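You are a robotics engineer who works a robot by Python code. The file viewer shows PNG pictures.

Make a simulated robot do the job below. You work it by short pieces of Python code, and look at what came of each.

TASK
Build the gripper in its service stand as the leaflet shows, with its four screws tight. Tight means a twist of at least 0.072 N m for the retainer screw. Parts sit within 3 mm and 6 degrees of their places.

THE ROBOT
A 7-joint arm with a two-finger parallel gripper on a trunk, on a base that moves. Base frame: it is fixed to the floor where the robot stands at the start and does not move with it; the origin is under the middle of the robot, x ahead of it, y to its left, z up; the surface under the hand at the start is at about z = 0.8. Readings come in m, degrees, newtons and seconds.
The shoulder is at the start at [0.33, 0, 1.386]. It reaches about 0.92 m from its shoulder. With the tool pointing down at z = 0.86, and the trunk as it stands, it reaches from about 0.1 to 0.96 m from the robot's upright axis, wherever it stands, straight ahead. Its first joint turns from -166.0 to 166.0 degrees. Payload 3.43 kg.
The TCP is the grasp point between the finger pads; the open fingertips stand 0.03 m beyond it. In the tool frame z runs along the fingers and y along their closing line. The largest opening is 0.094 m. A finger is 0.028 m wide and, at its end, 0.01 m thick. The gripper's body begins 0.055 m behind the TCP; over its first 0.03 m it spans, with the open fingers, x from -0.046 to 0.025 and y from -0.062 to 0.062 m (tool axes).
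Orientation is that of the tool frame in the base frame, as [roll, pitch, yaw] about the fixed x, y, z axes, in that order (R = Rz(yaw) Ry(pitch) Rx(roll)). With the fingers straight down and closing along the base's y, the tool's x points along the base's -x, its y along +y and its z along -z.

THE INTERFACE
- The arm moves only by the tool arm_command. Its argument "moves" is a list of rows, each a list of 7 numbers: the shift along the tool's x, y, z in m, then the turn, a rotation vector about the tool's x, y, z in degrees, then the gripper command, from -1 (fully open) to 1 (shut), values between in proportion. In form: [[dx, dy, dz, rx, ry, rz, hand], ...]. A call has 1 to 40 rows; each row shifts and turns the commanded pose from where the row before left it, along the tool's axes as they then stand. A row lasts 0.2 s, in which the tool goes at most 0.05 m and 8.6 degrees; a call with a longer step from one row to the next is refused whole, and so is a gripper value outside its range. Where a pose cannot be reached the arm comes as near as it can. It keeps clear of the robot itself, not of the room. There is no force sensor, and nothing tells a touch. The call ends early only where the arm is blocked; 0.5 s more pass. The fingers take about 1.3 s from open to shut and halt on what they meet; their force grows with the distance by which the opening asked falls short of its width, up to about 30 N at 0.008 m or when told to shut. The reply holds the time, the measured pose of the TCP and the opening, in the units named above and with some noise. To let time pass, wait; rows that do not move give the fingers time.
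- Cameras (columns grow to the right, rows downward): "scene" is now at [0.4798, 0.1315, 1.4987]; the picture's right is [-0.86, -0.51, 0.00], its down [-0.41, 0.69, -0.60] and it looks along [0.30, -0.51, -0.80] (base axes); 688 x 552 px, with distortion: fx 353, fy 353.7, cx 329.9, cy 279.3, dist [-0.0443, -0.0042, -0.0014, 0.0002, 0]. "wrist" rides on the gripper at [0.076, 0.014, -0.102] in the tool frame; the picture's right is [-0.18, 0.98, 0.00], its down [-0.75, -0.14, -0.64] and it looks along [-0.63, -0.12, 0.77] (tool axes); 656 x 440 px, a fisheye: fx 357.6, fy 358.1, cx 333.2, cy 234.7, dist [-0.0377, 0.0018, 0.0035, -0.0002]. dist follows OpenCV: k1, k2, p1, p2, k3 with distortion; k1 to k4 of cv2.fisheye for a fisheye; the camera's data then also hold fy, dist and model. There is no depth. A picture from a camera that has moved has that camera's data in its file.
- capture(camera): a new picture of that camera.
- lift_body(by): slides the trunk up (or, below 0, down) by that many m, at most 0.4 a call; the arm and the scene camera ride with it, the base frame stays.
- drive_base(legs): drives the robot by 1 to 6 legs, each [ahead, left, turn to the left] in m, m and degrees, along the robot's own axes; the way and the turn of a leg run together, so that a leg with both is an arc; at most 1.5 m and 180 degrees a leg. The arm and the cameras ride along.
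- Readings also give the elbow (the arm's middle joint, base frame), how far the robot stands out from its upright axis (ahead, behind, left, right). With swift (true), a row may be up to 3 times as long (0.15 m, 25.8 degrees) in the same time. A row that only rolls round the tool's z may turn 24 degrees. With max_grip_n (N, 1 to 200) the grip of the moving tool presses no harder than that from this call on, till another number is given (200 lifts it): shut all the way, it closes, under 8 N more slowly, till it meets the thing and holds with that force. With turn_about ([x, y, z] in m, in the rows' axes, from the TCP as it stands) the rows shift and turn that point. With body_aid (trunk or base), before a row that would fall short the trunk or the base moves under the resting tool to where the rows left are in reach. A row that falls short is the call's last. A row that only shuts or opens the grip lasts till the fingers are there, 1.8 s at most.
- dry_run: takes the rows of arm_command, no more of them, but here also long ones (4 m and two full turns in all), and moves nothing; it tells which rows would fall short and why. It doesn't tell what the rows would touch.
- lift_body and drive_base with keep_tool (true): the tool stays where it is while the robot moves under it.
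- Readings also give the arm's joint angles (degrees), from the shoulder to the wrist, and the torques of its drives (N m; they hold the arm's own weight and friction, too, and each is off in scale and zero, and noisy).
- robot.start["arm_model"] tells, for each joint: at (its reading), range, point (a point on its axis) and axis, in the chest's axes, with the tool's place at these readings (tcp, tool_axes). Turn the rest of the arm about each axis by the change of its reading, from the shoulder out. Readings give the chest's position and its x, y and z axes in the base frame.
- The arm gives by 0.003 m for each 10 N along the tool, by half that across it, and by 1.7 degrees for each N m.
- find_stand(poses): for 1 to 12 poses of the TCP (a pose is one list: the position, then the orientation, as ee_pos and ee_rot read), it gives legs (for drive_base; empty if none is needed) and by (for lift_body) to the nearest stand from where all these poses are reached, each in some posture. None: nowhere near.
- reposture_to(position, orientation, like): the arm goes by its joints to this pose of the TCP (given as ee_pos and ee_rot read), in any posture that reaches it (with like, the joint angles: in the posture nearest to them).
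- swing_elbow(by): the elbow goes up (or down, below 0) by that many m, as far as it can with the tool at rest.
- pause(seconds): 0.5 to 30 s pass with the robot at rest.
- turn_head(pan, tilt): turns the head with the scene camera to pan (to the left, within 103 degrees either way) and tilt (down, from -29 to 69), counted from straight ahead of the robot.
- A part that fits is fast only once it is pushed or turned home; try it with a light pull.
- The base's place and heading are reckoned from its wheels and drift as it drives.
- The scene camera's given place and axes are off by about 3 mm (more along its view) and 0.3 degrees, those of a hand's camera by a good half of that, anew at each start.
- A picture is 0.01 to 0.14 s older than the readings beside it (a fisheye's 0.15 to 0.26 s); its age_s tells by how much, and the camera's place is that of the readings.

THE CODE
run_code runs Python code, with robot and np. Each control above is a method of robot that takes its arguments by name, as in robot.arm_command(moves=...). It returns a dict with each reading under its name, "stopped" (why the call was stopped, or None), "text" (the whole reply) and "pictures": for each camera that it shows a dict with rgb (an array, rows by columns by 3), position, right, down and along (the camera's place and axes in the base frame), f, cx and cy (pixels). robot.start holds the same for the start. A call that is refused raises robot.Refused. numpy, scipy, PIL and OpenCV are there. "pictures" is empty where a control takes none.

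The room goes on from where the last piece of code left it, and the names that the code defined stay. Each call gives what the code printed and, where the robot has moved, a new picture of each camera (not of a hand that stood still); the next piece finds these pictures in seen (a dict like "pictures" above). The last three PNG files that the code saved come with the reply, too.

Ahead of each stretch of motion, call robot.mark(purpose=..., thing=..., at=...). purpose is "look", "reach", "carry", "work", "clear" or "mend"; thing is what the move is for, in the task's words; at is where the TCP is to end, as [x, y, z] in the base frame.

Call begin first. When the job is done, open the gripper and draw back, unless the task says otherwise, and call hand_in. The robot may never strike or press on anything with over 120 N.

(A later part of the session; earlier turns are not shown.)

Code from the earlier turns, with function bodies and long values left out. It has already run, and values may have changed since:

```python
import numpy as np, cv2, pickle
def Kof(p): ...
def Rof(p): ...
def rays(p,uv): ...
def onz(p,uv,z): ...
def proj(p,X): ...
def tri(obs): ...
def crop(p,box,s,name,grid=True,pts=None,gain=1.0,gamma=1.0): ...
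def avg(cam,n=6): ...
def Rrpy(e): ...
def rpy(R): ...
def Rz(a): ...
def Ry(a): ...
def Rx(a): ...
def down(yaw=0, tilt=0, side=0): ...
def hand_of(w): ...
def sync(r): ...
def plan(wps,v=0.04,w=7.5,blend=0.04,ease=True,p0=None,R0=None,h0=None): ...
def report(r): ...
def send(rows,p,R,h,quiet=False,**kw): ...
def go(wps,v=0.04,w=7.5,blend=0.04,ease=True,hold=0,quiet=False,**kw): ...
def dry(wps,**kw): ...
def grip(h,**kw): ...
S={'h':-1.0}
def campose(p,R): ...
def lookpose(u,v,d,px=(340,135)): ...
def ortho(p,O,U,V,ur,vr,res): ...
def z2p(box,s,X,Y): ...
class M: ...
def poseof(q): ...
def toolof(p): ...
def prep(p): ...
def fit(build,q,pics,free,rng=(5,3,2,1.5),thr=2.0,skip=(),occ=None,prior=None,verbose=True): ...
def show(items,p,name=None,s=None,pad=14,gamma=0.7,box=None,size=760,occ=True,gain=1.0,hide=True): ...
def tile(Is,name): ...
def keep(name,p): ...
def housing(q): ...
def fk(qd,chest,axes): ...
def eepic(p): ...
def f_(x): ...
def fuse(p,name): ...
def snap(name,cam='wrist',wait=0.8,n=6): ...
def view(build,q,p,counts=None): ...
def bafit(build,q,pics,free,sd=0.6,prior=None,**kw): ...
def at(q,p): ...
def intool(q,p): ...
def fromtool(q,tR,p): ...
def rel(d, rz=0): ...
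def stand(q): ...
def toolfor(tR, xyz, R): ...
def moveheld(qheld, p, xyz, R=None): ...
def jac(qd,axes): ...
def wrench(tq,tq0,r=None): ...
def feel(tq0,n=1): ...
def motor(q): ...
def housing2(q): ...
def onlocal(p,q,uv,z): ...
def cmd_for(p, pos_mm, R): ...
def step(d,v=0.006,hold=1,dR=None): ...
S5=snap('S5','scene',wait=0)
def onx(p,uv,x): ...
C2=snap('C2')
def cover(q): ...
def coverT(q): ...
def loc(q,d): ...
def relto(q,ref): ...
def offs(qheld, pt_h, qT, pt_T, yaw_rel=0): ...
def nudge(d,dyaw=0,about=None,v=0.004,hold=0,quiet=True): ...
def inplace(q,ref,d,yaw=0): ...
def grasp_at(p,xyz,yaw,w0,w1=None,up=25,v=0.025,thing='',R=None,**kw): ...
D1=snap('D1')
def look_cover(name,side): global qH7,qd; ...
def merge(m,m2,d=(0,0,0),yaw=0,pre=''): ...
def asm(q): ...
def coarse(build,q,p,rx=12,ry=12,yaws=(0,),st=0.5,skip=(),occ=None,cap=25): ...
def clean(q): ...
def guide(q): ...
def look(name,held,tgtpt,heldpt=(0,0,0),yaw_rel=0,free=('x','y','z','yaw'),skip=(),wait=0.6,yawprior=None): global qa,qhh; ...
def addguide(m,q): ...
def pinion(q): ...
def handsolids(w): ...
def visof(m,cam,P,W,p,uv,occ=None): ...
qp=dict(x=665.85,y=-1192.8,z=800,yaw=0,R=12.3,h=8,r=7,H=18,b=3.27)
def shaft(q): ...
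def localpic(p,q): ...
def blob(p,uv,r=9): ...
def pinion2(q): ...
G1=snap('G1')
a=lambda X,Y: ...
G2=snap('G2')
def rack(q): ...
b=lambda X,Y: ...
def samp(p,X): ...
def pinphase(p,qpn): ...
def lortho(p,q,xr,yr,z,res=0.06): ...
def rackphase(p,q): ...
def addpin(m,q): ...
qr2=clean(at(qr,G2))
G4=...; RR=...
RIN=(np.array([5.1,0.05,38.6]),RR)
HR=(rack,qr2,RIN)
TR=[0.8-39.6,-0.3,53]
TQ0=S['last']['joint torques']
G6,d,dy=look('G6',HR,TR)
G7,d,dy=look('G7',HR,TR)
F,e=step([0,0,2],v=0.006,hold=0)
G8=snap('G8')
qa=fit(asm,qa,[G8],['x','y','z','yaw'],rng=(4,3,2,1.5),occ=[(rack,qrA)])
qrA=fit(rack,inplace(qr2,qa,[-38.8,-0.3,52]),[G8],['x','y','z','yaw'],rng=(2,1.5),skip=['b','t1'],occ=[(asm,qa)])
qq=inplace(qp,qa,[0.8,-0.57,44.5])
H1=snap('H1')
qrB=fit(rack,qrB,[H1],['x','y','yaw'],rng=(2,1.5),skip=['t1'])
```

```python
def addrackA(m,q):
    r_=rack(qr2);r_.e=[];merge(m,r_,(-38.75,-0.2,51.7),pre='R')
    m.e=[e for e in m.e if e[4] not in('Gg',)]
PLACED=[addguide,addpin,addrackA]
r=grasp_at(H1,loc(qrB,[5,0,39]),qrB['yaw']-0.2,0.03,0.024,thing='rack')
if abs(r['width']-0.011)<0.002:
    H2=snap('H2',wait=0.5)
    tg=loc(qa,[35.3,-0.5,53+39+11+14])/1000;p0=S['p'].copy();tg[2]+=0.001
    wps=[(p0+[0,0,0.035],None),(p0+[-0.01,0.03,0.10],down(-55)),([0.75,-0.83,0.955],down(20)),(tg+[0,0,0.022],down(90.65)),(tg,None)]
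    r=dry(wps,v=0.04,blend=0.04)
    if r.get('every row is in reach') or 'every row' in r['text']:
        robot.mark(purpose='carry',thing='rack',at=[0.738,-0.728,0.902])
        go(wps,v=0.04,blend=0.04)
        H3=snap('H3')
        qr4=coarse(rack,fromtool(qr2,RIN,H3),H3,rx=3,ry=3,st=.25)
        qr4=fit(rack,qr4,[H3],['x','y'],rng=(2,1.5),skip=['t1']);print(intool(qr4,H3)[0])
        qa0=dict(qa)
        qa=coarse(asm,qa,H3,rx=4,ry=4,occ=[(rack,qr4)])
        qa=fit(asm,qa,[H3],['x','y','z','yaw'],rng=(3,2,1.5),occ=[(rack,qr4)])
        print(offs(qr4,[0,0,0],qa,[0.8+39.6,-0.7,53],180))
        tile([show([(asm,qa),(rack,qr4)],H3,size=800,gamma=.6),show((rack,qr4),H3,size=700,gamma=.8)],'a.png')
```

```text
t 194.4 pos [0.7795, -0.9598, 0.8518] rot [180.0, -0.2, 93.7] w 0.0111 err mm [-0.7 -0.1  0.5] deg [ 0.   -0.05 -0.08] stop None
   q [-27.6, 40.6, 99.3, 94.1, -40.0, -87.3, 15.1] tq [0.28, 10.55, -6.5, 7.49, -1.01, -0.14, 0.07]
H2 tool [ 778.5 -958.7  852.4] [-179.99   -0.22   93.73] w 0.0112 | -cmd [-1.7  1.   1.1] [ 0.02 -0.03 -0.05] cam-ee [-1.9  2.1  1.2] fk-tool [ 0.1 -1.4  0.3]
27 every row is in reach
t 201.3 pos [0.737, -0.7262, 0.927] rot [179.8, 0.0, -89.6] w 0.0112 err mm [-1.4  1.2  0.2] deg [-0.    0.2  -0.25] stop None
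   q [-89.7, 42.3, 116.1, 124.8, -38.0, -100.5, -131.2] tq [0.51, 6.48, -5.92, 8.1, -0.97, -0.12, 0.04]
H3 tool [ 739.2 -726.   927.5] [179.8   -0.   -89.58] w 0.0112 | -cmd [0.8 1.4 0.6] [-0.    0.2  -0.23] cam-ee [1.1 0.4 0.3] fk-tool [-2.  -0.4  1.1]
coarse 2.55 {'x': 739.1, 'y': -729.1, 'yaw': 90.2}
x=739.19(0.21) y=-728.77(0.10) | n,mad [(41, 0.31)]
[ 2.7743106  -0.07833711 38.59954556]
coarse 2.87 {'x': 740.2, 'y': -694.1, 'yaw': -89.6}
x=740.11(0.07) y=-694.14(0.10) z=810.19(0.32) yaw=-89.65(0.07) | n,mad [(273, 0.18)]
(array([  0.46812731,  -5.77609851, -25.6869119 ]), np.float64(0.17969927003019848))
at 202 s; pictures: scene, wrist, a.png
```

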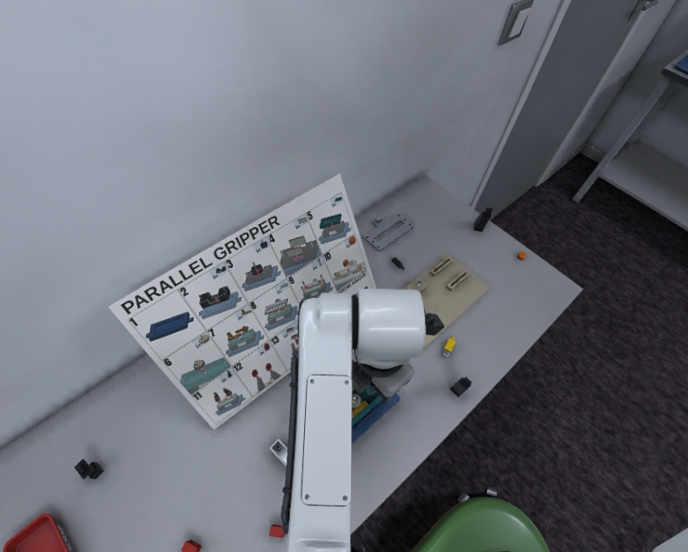

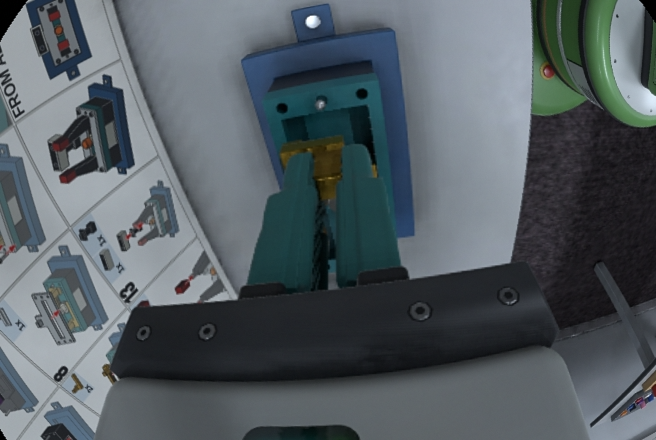

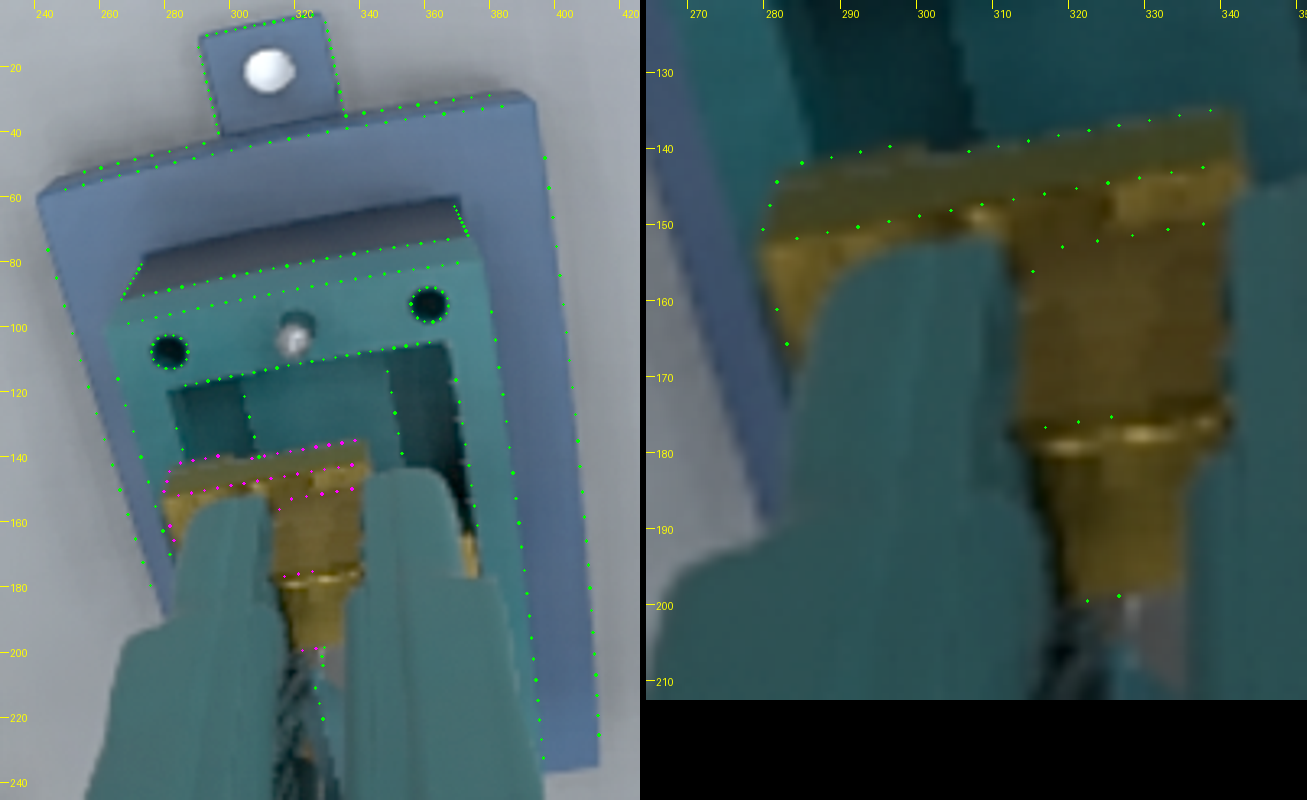

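```python
RIN=(np.array([2.7,-0.05,38.9]),RR);HR=(rack,qr2,RIN);TR=[0.8+39.5,-0.65,53]
d,dy=offs(fromtool(qr2,RIN,H3),[0,0,0],qa,TR,180)
nudge([d[0],d[1],d[2]+13.5],0.15,v=0.006)
H4,d,dy=look('H4',HR,TR,yaw_rel=180);TQ0=S['last']['joint torques']
F,e=step([0.8*d[0],0.8*d[1],d[2]+8.5],v=0.003)
H5,d,dy=look('H5',HR,TR,yaw_rel=180);F=feel(TQ0)
if F[2]<3 and d[2]>-10.5:
    F,e=step([0.7*d[0],0.7*d[1],-4.5],v=0.003)
    if F[2]<4: F,e=step([0,0,d[2]+4.5-4],v=0.003)
    H6,d,dy=look('H6',HR,TR,yaw_rel=180);F=feel(TQ0)
    show([(asm,qa),(rack,qhh)],H6,'a.png',box=(255,90,395,215),s=6,gamma=.7)
else: show([(asm,qa),(rack,qhh)],H5,'a.png',box=(255,90,395,215),s=6,gamma=.7)
```

```text
H4 tool [ 740.3 -730.8  916.6] [-179.88   -0.28  -88.95] w 0.0112 | -cmd [1.3 2.3 1.7] [-0.28 -0.13  0.25] cam-ee [2.6 0.4 1.1] fk-tool [-1.4 -1.   0.9]
x=739.66(0.09) y=-693.19(0.11) z=810.63(0.30) yaw=-89.51(0.08) | n,mad [(242, 0.23)]
   corr [ -1.1    0.19 -14.12] -0.3
cmd [ 738.1 -733.   909.3] ee-cmd [0.7 2.3 0.9] w 0.0112 F [ 0.7 -1.5  3.3] M [0.37 0.22 0.03]
H5 tool [ 739.8 -731.1  910.8] [-179.89   -0.26  -89.05] w 0.0112 | -cmd [1.7 1.9 1.5] [-0.26 -0.12  0.15] cam-ee [ 1.8 -0.7  1. ] fk-tool [-2.1 -0.2  1. ]
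x=740.55(0.10) y=-693.13(0.12) z=810.20(0.31) yaw=-89.54(0.09) | n,mad [(241, 0.27)]
   corr [ 0.24  0.51 -8.72] -0.24
   F [-1.7  0.1  3. ] M [-0.13 -0.2  -0.02]
at 205 s; pictures: scene, wrist, a.png
```

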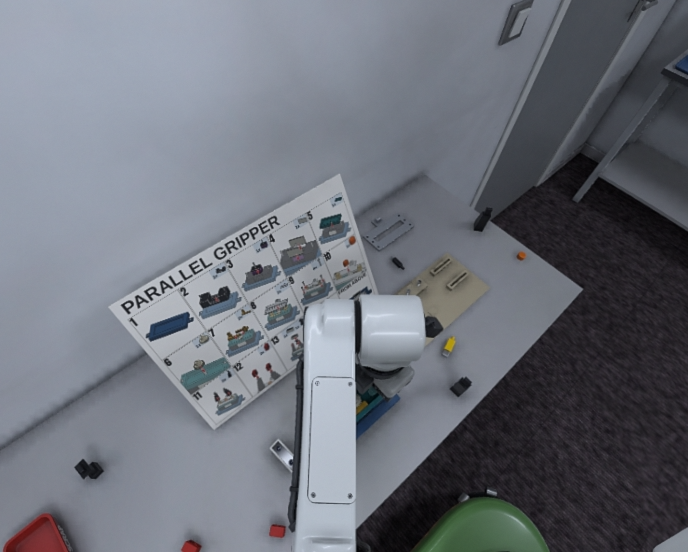

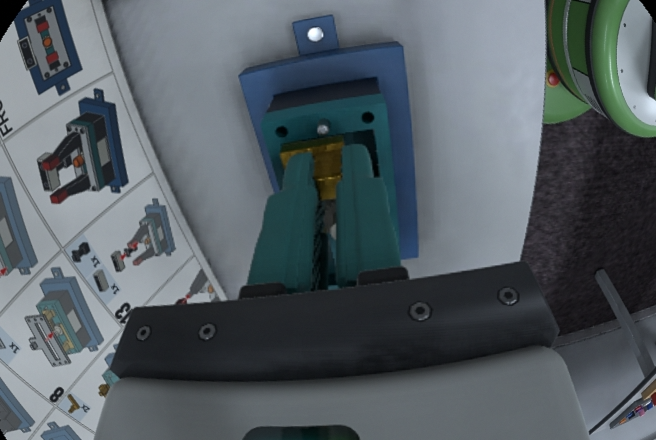

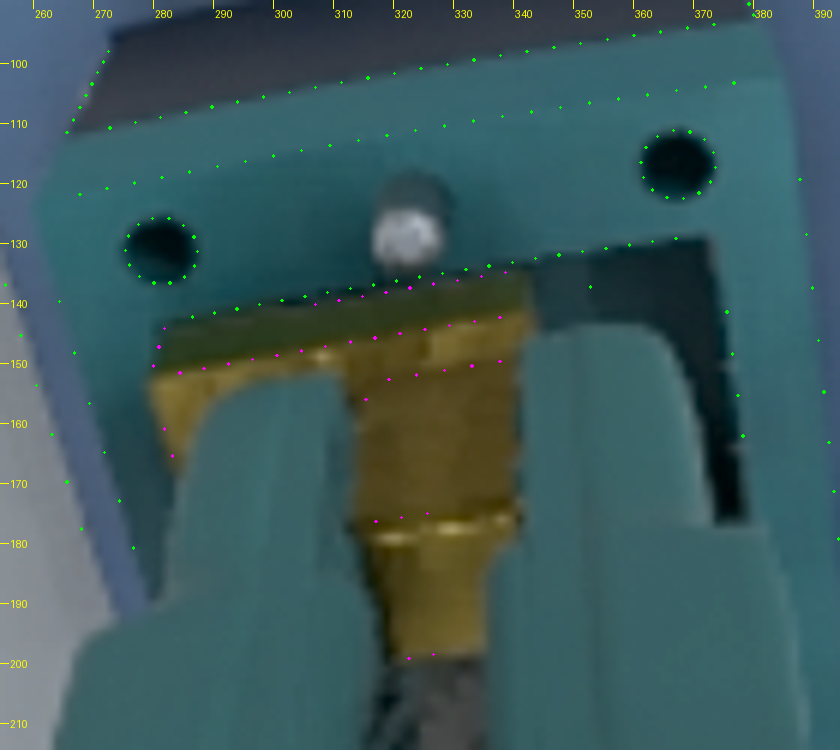

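```python
F,e=step([0.1,0.45,-3.0],v=0.003,dR=Rz(-0.15))
H6,d,dy=look('H6',HR,TR,yaw_rel=180);F=feel(TQ0)
if F[2]<5 and d[2]>-7:
    F,e=step([0,0,d[2]-4],v=0.003)
    H7,d,dy=look('H7',HR,TR,yaw_rel=180);F=feel(TQ0)
    show([(asm,qa),(rack,qhh)],H7,'a.png',box=(255,90,395,215),s=6,gamma=.7)
```

```text
cmd [ 738.2 -732.5  906.3] ee-cmd [0.6 1.9 3.8] w 0.0112 F [ 2.4 -0.2 12.3] M [ 0.15  0.77 -0.01]
H6 tool [ 739.8 -730.5  910.4] [-179.82   -0.31  -89.49] w 0.0112 | -cmd [1.6 2.  4. ] [-0.31 -0.18 -0.14] cam-ee [1.6 0.3 0.5] fk-tool [-2.5 -0.9  1.6]
x=740.51(0.08) y=-692.64(0.11) z=809.99(0.30) yaw=-89.59(0.08) | n,mad [(239, 0.24)]
   corr [ 0.16  0.43 -8.48] 0.16
   F [-0.8  0.3 11.4] M [ 0.11 -0.04  0.02]
at 206 s; pictures: scene, wrist
```

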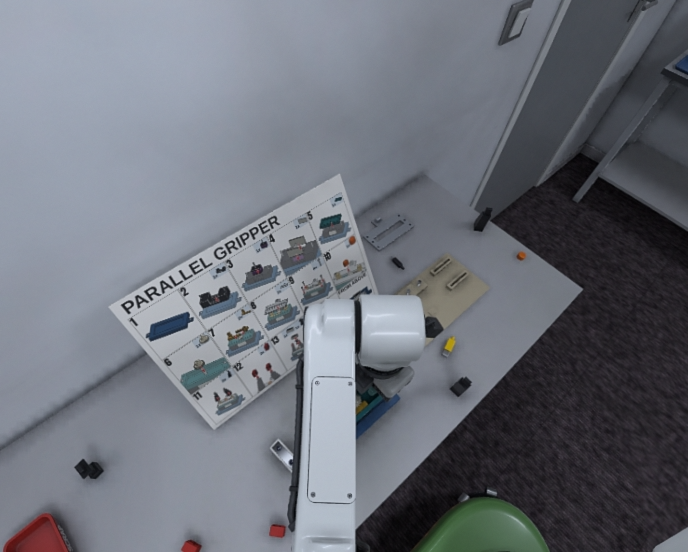

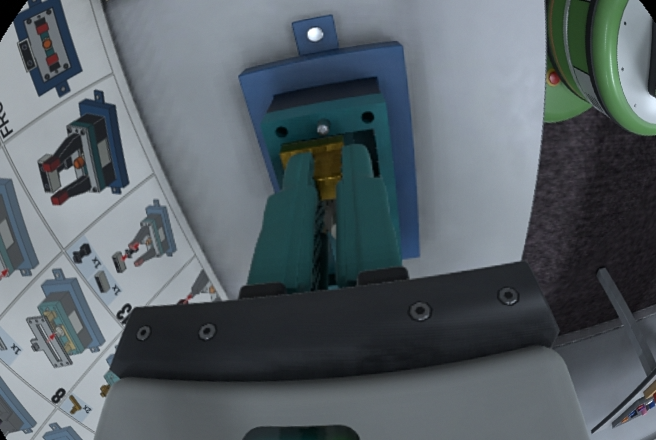

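```python
F,e=step([0.4,0.4,3.0],v=0.003)
H7,d,dy=look('H7',HR,TR,yaw_rel=180);F=feel(TQ0)
tile([crop(p,(265,120,365,245),6,None,gamma=.7) for p in(H6,H7)],'a.png')
Sx=snap('Sx','scene',wait=0);crop(Sx,(340,370,410,440),10,'b.png',gamma=.7)
```

```text
cmd [ 738.6 -732.1  909.3] ee-cmd [0.7 2.3 1.4] w 0.0112 F [-2.3  1.4 -0.5] M [-0.36 -0.33 -0.03]
H7 tool [ 740.2 -730.   910.8] [ 1.7992e+02 -1.6000e-01 -8.9590e+01] w 0.0112 | -cmd [1.6 2.1 1.4] [-0.17  0.08 -0.24] cam-ee [ 2.1  0.1 -0.2] fk-tool [-2.2 -0.8  0.3]
x=739.66(0.09) y=-693.49(0.13) z=811.50(0.36) yaw=-89.66(0.09) | n,mad [(236, 0.4)]
   corr [-1.01 -1.01 -7.4 ] 0.18
   F [ 1.5 -0.7 -0.1] M [0.11 0.32 0.01]
at 208 s; pictures: scene, wrist, a.png, b.png
```

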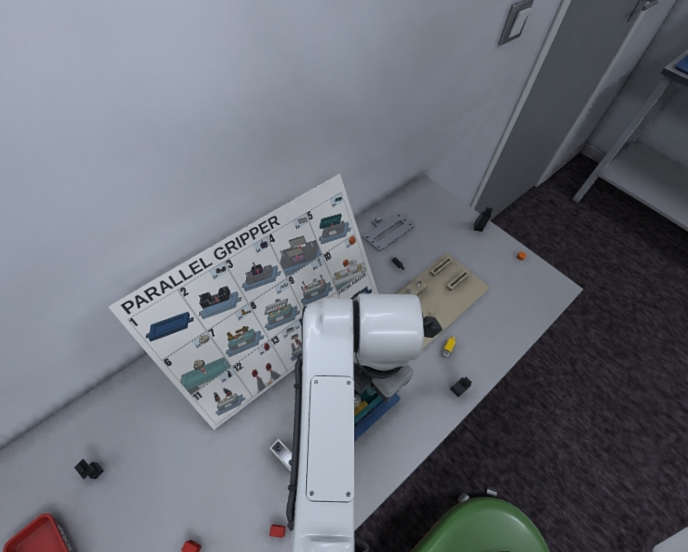

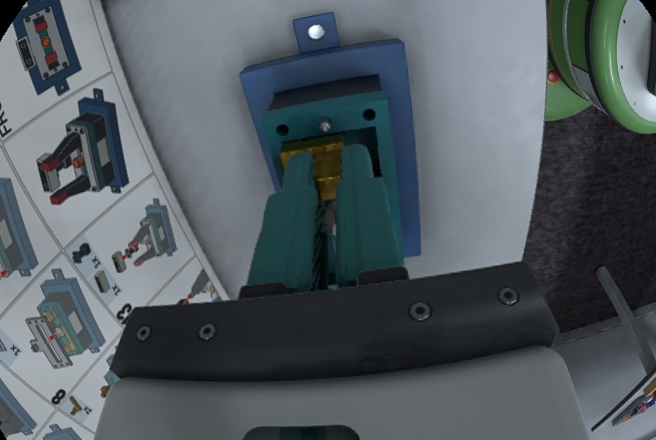

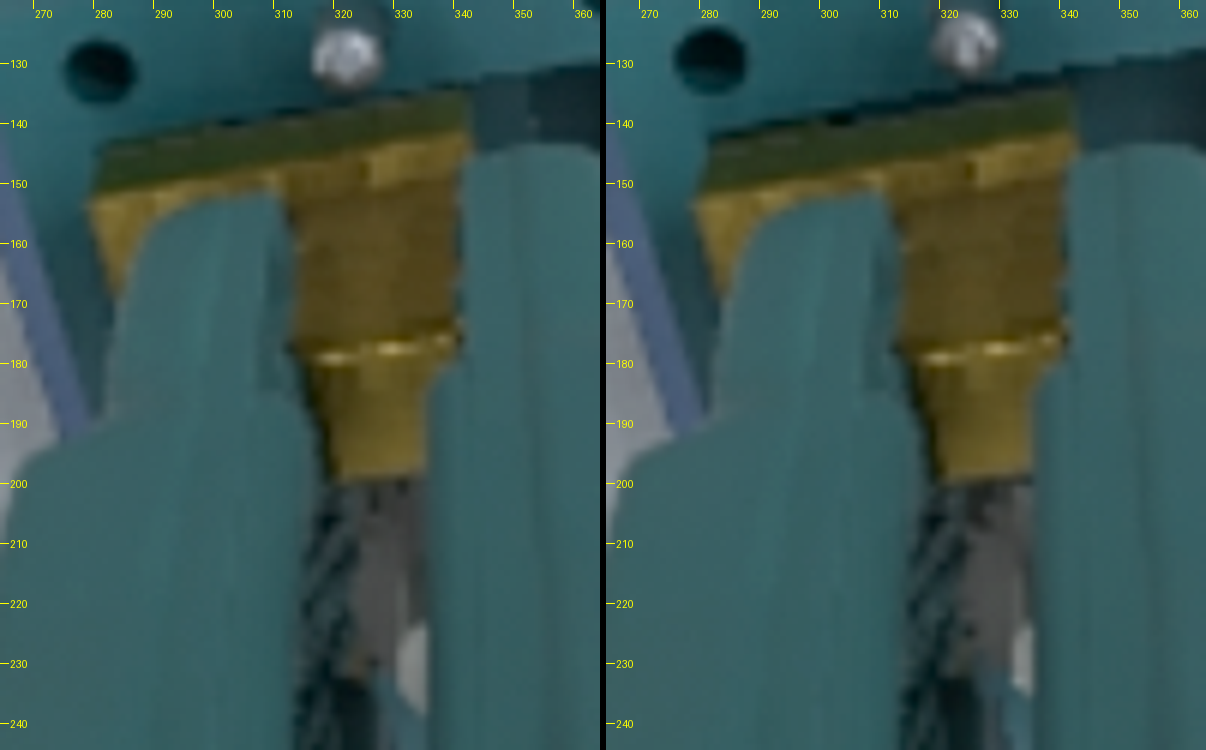

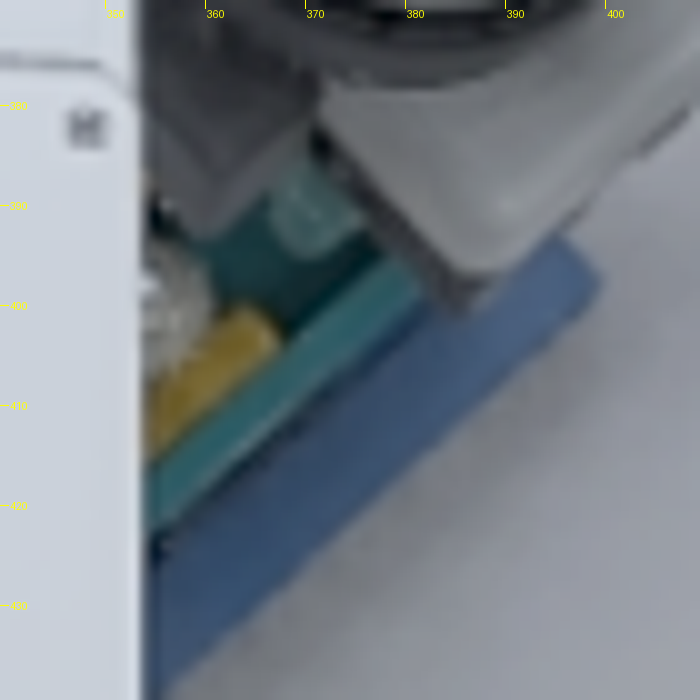

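```python
F,e=step([-0.2,-0.1,-3.2],v=0.002)
H8,d,dy=look('H8',HR,TR,yaw_rel=180);F=feel(TQ0)
tile([crop(p,(265,120,365,245),6,None,gamma=.7) for p in(H8,)],'a.png')
```

```text
cmd [ 738.4 -732.2  906.1] ee-cmd [-0.5  1.   1.3] w 0.0112 F [ 1.8 -1.8  0.8] M [0.47 0.38 0.01]
H8 tool [ 739.4 -731.1  907.5] [179.98  -0.21 -89.55] w 0.0112 | -cmd [1.  1.1 1.4] [-0.21  0.02 -0.2 ] cam-ee [ 2.9 -0.3  0.5] fk-tool [-1.5 -0.3  1. ]
x=739.30(0.10) y=-694.35(0.13) z=811.75(0.35) yaw=-89.69(0.09) | n,mad [(233, 0.29)]
   corr [-0.64 -0.66 -3.9 ] 0.11
   F [0.2 0.3 0.4] M [-0.05  0.08 -0.02]
at 209 s; pictures: scene, wrist, a.png
```

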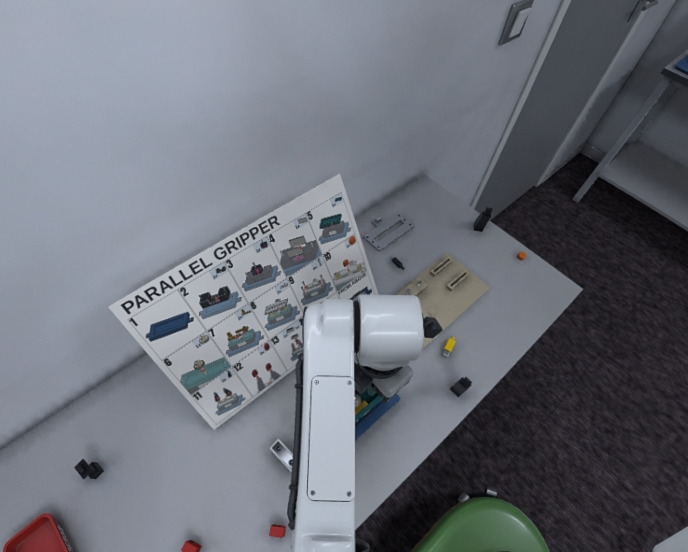

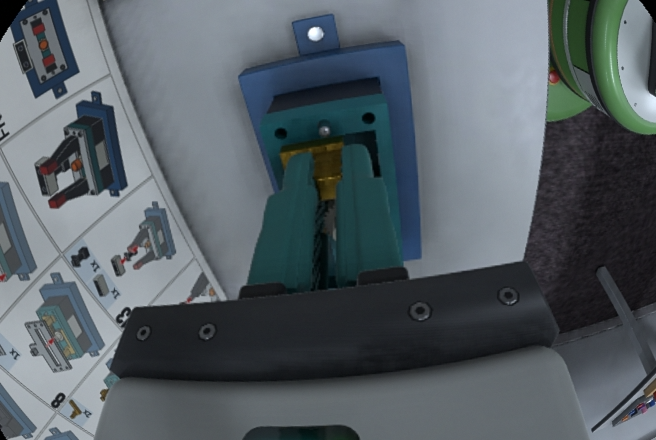

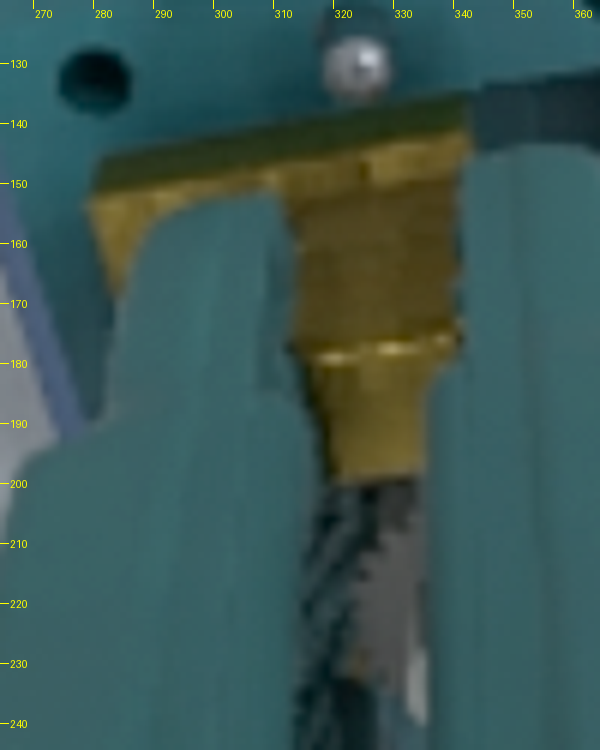

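```python
F,e=step([0,0,-9],v=0.004)
H9,d,dy=look('H9',HR,TR,yaw_rel=180);F=feel(TQ0)
if F[2]>3 and d[2]>-0.8:
    F,e=step([0,0,F[2]/2.6],v=0.006,hold=0)
    robot.mark(purpose='clear',thing='rack',at=[0.738,-0.69,0.94])
    grip(hand_of(0.024),quiet=True)
    go([(S['p']+[0,0,0.022],None),([0.738,-0.70,0.94],None,hand_of(0.06))],v=0.025,quiet=True)
    H10=snap('H10')
    qrB=inplace(qr2,qa,[40,-0.5,51.7],180)
    qa=fit(asm,qa,[H10],['x','y','z','yaw'],rng=(4,3,2,1.5),occ=[(rack,qrB)])
    qrB=fit(rack,inplace(qr2,qa,[40,-0.5,51.7],180),[H10],['x','y','yaw'],rng=(2,1.5),skip=['b','t1'],occ=[(asm,qa)]);print(relto(qrB,qa))
    show([(asm,qa),(rack,qrB)],H10,'b.png',size=900,gamma=.7)
tile([crop(D1,(510,0,656,170),5,None,gamma=1),crop(H1,(550,125,656,280),5.5,None,gamma=1)],'a.png')
```

```text
cmd [ 738.4 -732.2  897.1] ee-cmd [-0.2  1.3  2.9] w 0.0112 F [-2.3  3.8  4.9] M [-0.59 -0.67 -0.05]
H9 tool [ 739.5 -730.5  900. ] [-1.799e+02 -1.600e-01 -8.952e+01] w 0.0112 | -cmd [1.1 1.7 2.9] [-0.16 -0.1  -0.17] cam-ee [2.7 0.9 0.2] fk-tool [-1.6 -0.9  0.7]
x=738.96(0.09) y=-693.41(0.13) z=810.30(0.34) yaw=-89.59(0.08) | n,mad [(231, 0.32)]
   corr [-1.07 -0.38  2.17] 0.18
   F [0.6 1.9 5.5] M [-0.12 -0.03 -0.04]
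cmd [ 738.4 -732.2  899.3] ee-cmd [-0.1  1.3  0.8] w 0.0112 F [-1.4  2.  -2.1] M [-0.48 -0.3  -0.01]
H10 tool [ 739.8 -697.3  940. ] [-1.7987e+02  9.0000e-02 -8.9440e+01] w 0.0594 | -cmd [ 1.8  2.7 -0. ] [ 0.09 -0.13 -0.09] cam-ee [ 2.6  1.9 -0.3] fk-tool [-1.8 -1.4  1.4]
x=739.90(0.05) y=-693.69(0.06) z=809.59(0.15) yaw=-89.45(0.07) | n,mad [(367, 0.22)]
x=739.69(0.13) y=-733.79(0.11) yaw=90.41(0.30) | n,mad [(85, 0.38)]
(array([40.1 , -0.59, 51.7 ]), 179.86)
at 214 s; pictures: scene, wrist, b.png, a.png
```

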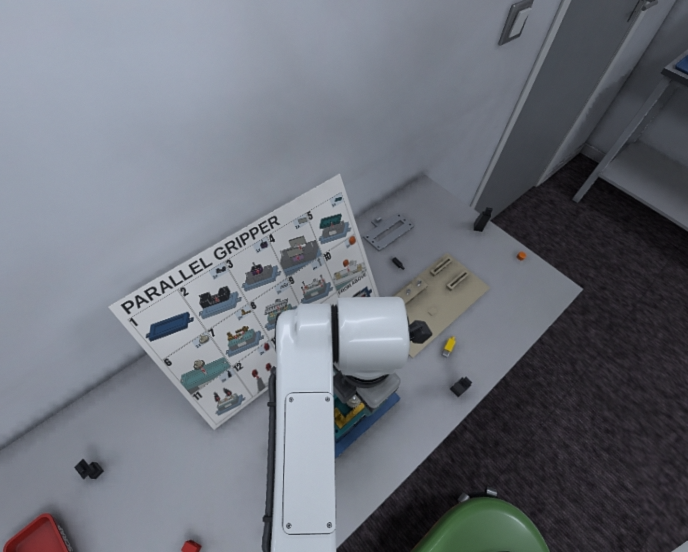

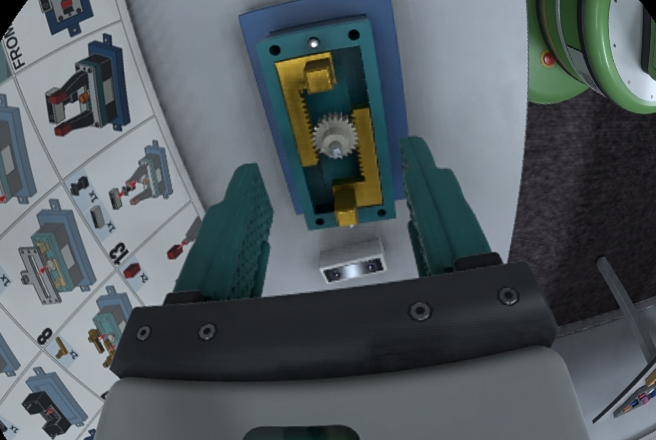

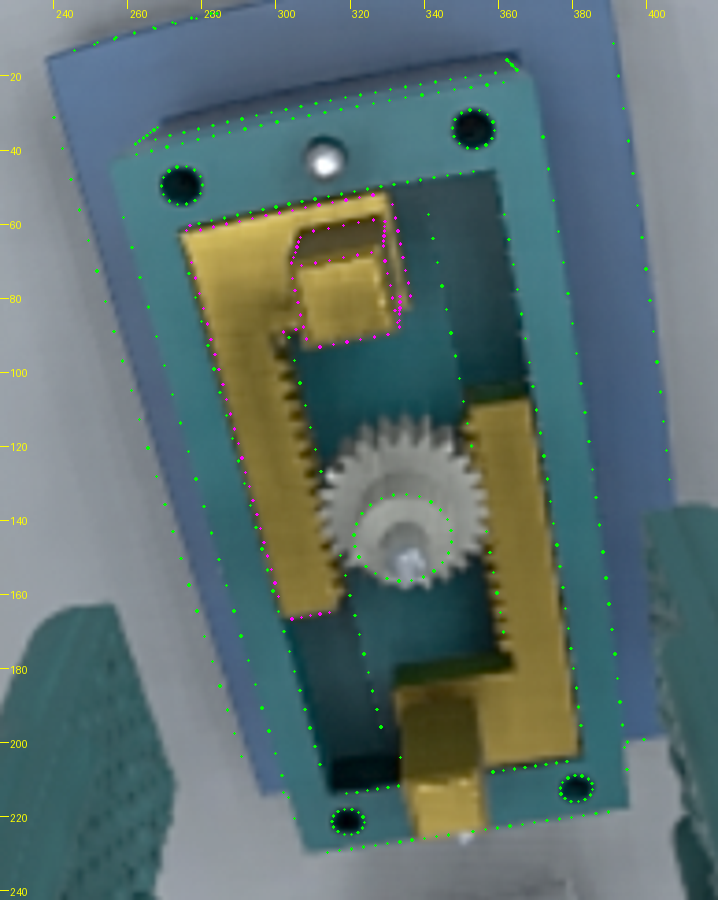

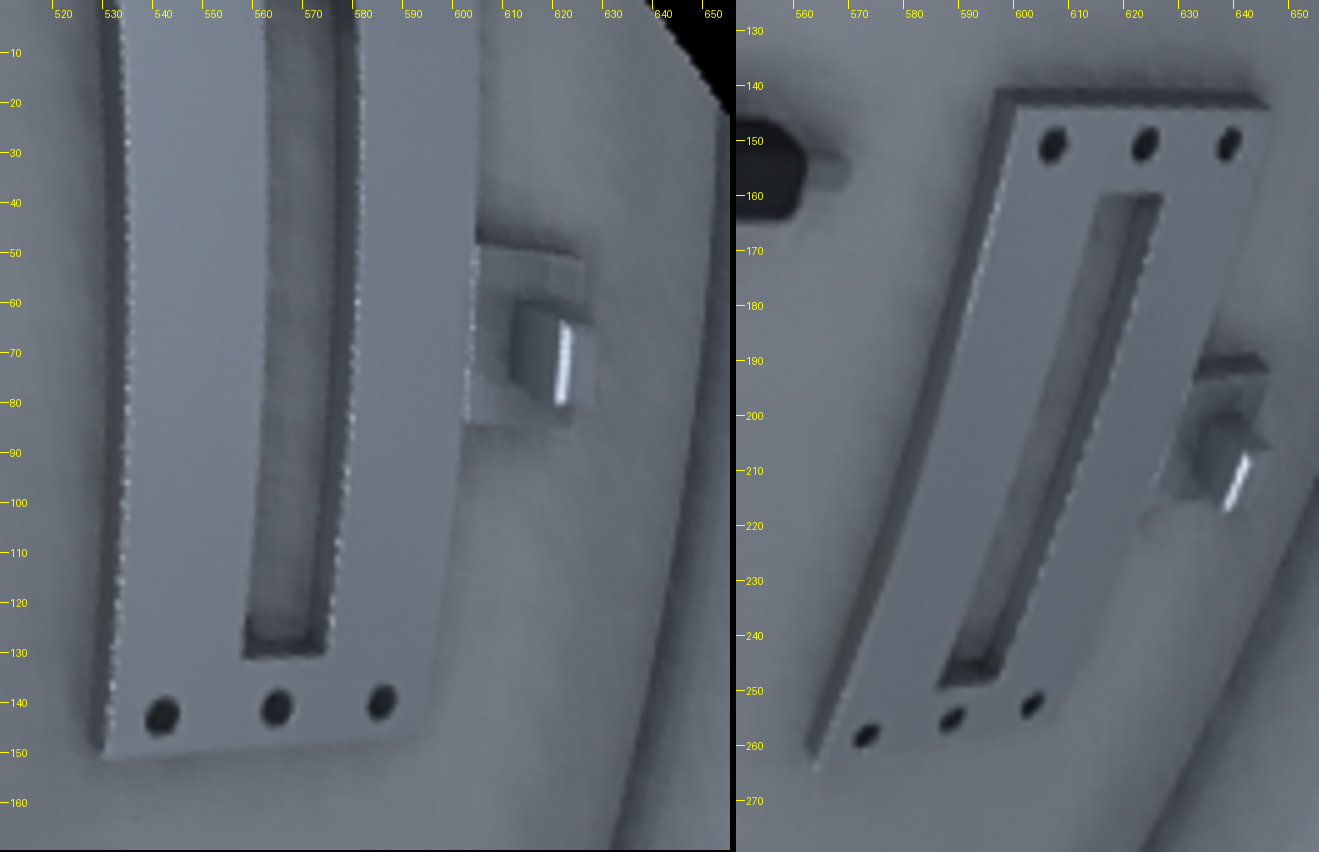

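```python
def plate(q):
    m=M();L=62;W=29;T=q['T'];l=q['l']/2;w=q['w']/2;tw=q['tw']/2;ty=q['ty']
    m.poly([(tw,W),(L,W),(L,-W),(-L,-W),(-L,W),(-tw,W),(-tw,ty),(tw,ty)],T,tag='o');m.poly([(tw,W),(L,W),(L,-W),(-L,-W),(-L,W),(-tw,W),(-tw,ty),(tw,ty)],0,tag='b')
    m.rect(-l,l,-w,w,T,tag='i');m.rect(-l,l,-w,w,0,tag='ib')
    for sg in(-1,1):
        m.solid(sg*l,sg*L,-W,W,0,T);m.solid(-L,L,sg*w,sg*W,0,T)
        for y in(-20,0,20): m.circ(sg*56,y,T,q['hr'] if y else q['pr'],tag='h' if y else 'p')
    m.solid(-tw,tw,W,ty,0,T)
    b=M().box(-q['ba'],q['ba'],q['by']-q['bb'],q['by']+q['bb'],T,T+q['bh']-1,tag='boss');merge(m,b)
    return m
hs=onz(H1,[(607.2,150.8),(639.2,150.4),(573.2,258),(603.5,252.2)],0.805)*1000;print(hs.round(1))
c=hs.mean(0);dv=(hs[2]+hs[3]-hs[0]-hs[1])
qt=dict(x=c[0],y=c[1],z=800,yaw=np.degrees(np.arctan2(dv[1],dv[0])),T=5,l=98,w=16,tw=26,ty=53,hr=2.8,pr=2.7,ba=6,bb=5,by=43,bh=13)
for p in(H1,D1,G1,C2):
    q_=coarse(plate,qt,p,rx=5,ry=5,skip=['boss'])
    for a_ in'xy': qt[p['name']+'_'+a_]=q_[a_]-qt[a_]
qt=bafit(plate,qt,[H1,D1,G1,C2],['x','y','z','yaw','T','l','w','tw','ty','hr','pr','ba','bb','by','bh'],rng=(3,2,1.5),sd=1.2,thr=1.2)
tile([show((plate,qt),p,size=750,gamma=.8) for p in(D1,H1)],'a.png')
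print('wall foot',(onz(D1,[(636,150),(651,60),(600,280)],0.8)*1000).round(0))
print('leaflet base',(onz(G2,[(490,143),(560,180),(640,225)],0.8)*1000).round(0),(onz(S5,[(374,311),(384,317)],0.8)*1000).round(0))
```

```text
[[  984.2  -990.9   805. ]
 [ 1024.6  -990.3   805. ]
 [  984.8 -1102.9   805. ]
 [ 1025.3 -1102.4   805. ]]
coarse 2.82 {'x': 1004.2, 'y': -1046.6, 'yaw': -89.7}
coarse 2.64 {'x': 1004.7, 'y': -1047.6, 'yaw': -89.7}
coarse 2.79 {'x': 1004.2, 'y': -1047.1, 'yaw': -89.7}
coarse 2.8 {'x': 1004.2, 'y': -1046.1, 'yaw': -89.7}
x=1003.46(0.62) y=-1046.20(0.61) z=800.37(0.64) yaw=-89.56(0.05) T=5.97(0.09) l=95.90(0.20) w=15.12(0.11) tw=25.83(0.20) ty=52.01(0.38) hr=2.75(0.06) pr=2.73(0.08) ba=6.06(0.16) bb=4.29(0.24) by=41.25(0.27) bh=12.06(0.22) H1_x=0.13(0.65) H1_y=-0.09(0.62) H1_z=-0.35(0.65) D1_x=0.21(0.64) D1_y=-0.39(0.62) D1_z=0.72(0.66) G1_x=-0.37(0.65) G1_y=-0.15(0.63) G1_z=-0.19(0.66) C2_x=0.03(0.65) C2_y=0.63(0.62) C2_z=-0.17(0.66) | n,mad [(402, 0.11), (301, 0.13), (394, 0.13), (228, 0.1)]
wall foot [[ 1093. -1117.   800.]
 [ 1093. -1038.   800.]
 [ 1107. -1279.   800.]]
leaflet base [[ 872. -893.  800.]
 [ 933. -928.  800.]
 [1052. -991.  800.]] [[ 861. -862.  800.]
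 [ 836. -869.  800.]]
at 214 s; pictures: a.png
```

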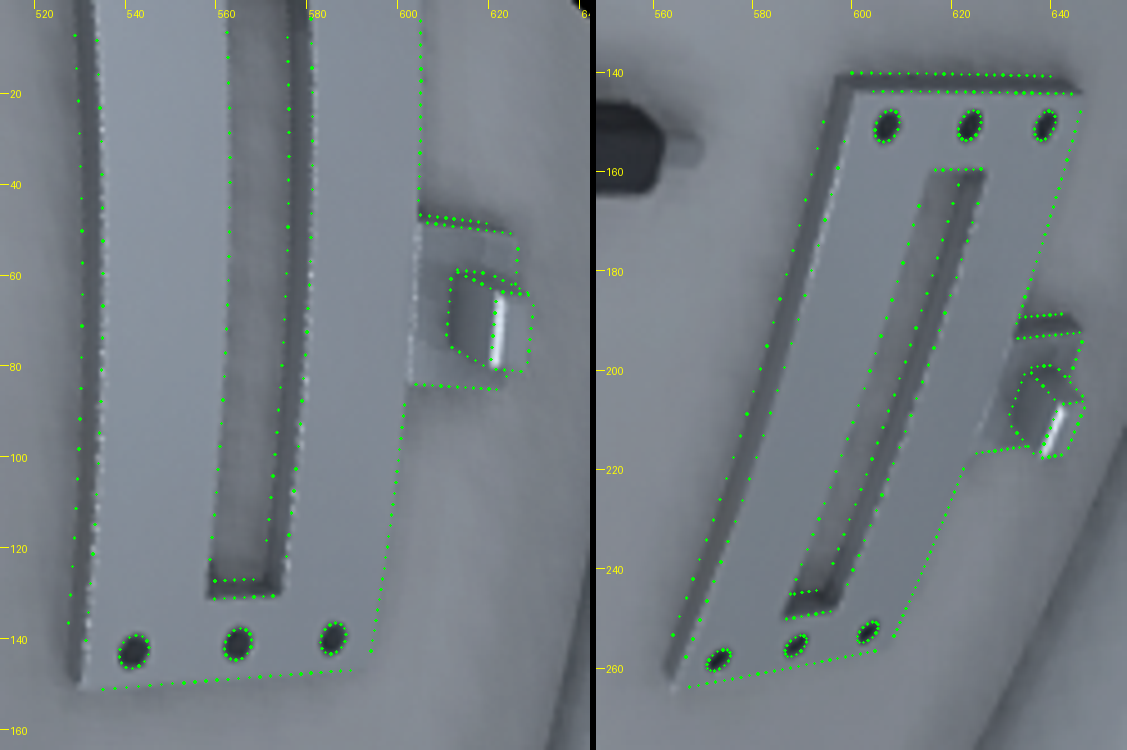

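```python
def addrackB(m,q):
    r_=rack(qr2);r_.e=[];merge(m,r_,(40.1,-0.6,51.7),180,pre='R')
PLACED=[addguide,addpin,addrackA,addrackB]
qt=clean(qt)
robot.mark(purpose='reach',thing='retainer plate',at=[1.003,-1.079,0.831])
r=robot.drive_base(legs=[[-0.005,-0.43,0]]);r=robot.pause(seconds=0.6);sync(r);print(r['text'])
go([([0.94,-1.06,0.93],down(90.4),hand_of(0.075))],v=0.04)
I1=snap('I1');r=S['last'];print(r['stands out'],r['elbow'],r['robot x, y, heading'])
q_=coarse(plate,qt,I1,rx=14,ry=14,st=1,yaws=(-1,0,1),skip=['boss']);qt=fit(plate,q_,[I1],['x','y','z','yaw'],rng=(3,2,1.5),thr=1.2)
show((plate,qt),I1,'a.png',size=700,gamma=.8)
```

```text
time: 217.6
ee_pos: [0.741, -1.1339, 0.9407]
ee_rot: [-179.8, 0.1, -89.7]
width: 0.0594
joint angles: [-92.6, 45.3, 114.5, 126.2, -40.9, -100.1, -128.6]
joint torques: [-0.15, 7.42, -5.91, 7.23, -0.96, -0.04, 0.1]
elbow: [0.507, -0.9016, 1.115]
trunk travel left (down, up): [-0.583, 0.027]
robot x, y, heading: [0.1561, -1.1563, 0.7]
stands out: [0.673, 0.45, 0.347, 0.326]
chest position: [0.4875, -1.1527, 1.3877]
chest axes: [[0.9999, 0.0129, -0.0001], [-0.0129, 0.9999, -0.0001], [0.0001, 0.0001, 1.0]]
head pan, tilt: [-40.0, 58.0]
t 219.9 pos [0.9407, -1.0599, 0.9309] rot [-179.9, 0.0, -89.9] w 0.0778 err mm [0.7 0.1 0.9] deg [ 0.  -0.1 -0.3] stop None
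   q [-64.0, 48.0, 83.6, 87.7, -47.8, -93.2, -109.3] tq [0.57, 14.82, -8.5, 6.36, -1.1, 0.08, 0.13]
I1 tool [  941.6 -1059.1   930.7] [ 1.7997e+02 -5.0000e-02 -8.9940e+01] w 0.075 | -cmd [1.6 0.9 0.7] [-0.05  0.03 -0.34] cam-ee [ 1.8  1.5 -0.4] fk-tool [-2.5 -1.5  0.3]
[0.846, 0.45, 0.347, 0.326] [0.6397, -0.9175, 1.1405] [0.1561, -1.1561, 0.7]
coarse 3.39 {'x': 1005.5, 'y': -1047.2, 'yaw': -89.6}
x=1005.43(0.09) y=-1046.80(0.09) z=798.85(0.23) yaw=-89.40(0.06) | n,mad [(382, 0.15)]
at 221 s; pictures: scene, wrist, a.png
```

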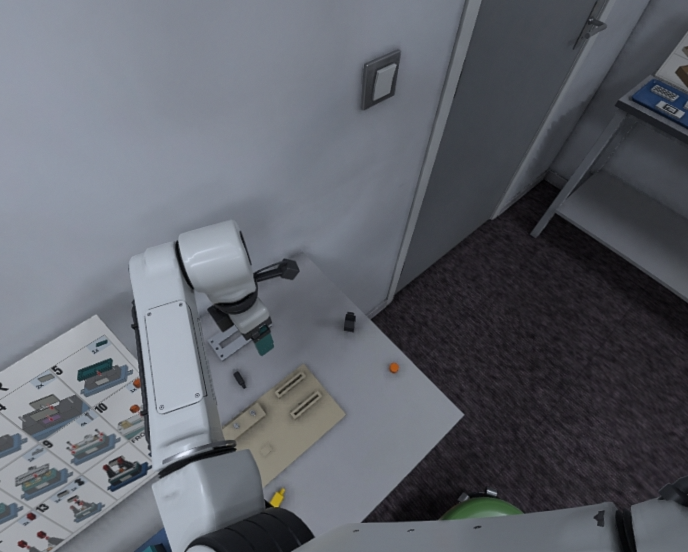

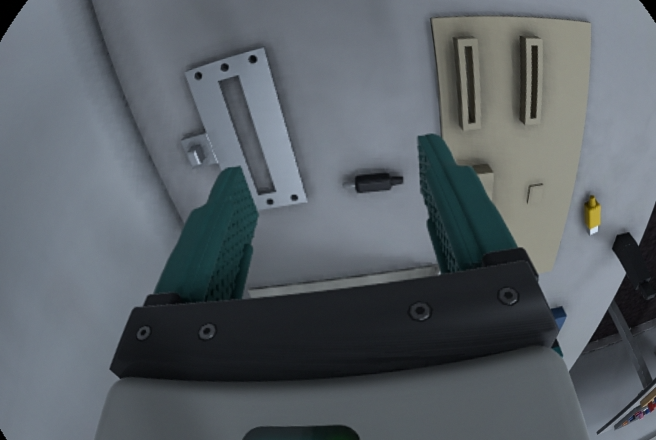

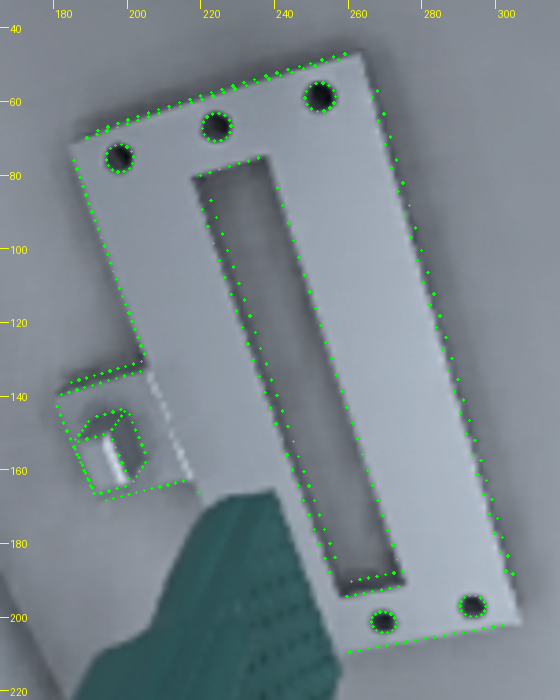

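```python
print('wall foot',(onz(I1,[(101,52),(127,125),(178,215)],0.8)*1000).round(0))
g=loc(qt,[32,0,0]);pt,Rt=cmd_for(I1,[g[0],g[1],862],down(qt['yaw']+180+0.25))
go([(pt,Rt,hand_of(0.072))],v=0.03)
I2=snap('I2');r=S['last'];print(r['stands out'],r['elbow'])
qt=fit(plate,qt,[I2],['x','y','z','yaw'],rng=(5,3,2,1.5),thr=1.2);print(intool(qt,I2)[0])
show((plate,qt),I2,'a.png',size=700,gamma=.8)
```

```text
wall foot [[ 1099. -1149.   800.]
 [ 1101. -1084.   800.]
 [ 1093.  -991.   800.]]
t 222.3 pos [1.0034, -1.0792, 0.8603] rot [179.7, 0.3, -88.8] w 0.0717 err mm [-0.8  0.5 -1. ] deg [0.25 0.34 0.01] stop None
   q [-47.5, 47.5, 77.0, 63.3, -46.5, -81.4, -104.8] tq [-0.11, 17.69, -7.58, 6.6, -0.94, 0.05, 0.14]
I2 tool [ 1004.7 -1079.4   861.3] [179.76   0.22 -88.8 ] w 0.0717 | -cmd [ 0.5  0.2 -0.1] [0.16 0.28 0.01] cam-ee [ 2.6 -0.3  1.7] fk-tool [-1.6 -0.6  0.9]
[0.905, 0.45, 0.347, 0.326] [0.7009, -0.9685, 1.1415]
x=1005.03(0.04) y=-1047.59(0.09) z=799.04(0.14) yaw=-89.38(0.05) | n,mad [(392, 0.2)]
[-31.59067939  -1.29092925  62.33757876]
at 223 s; pictures: scene, wrist, a.png
```

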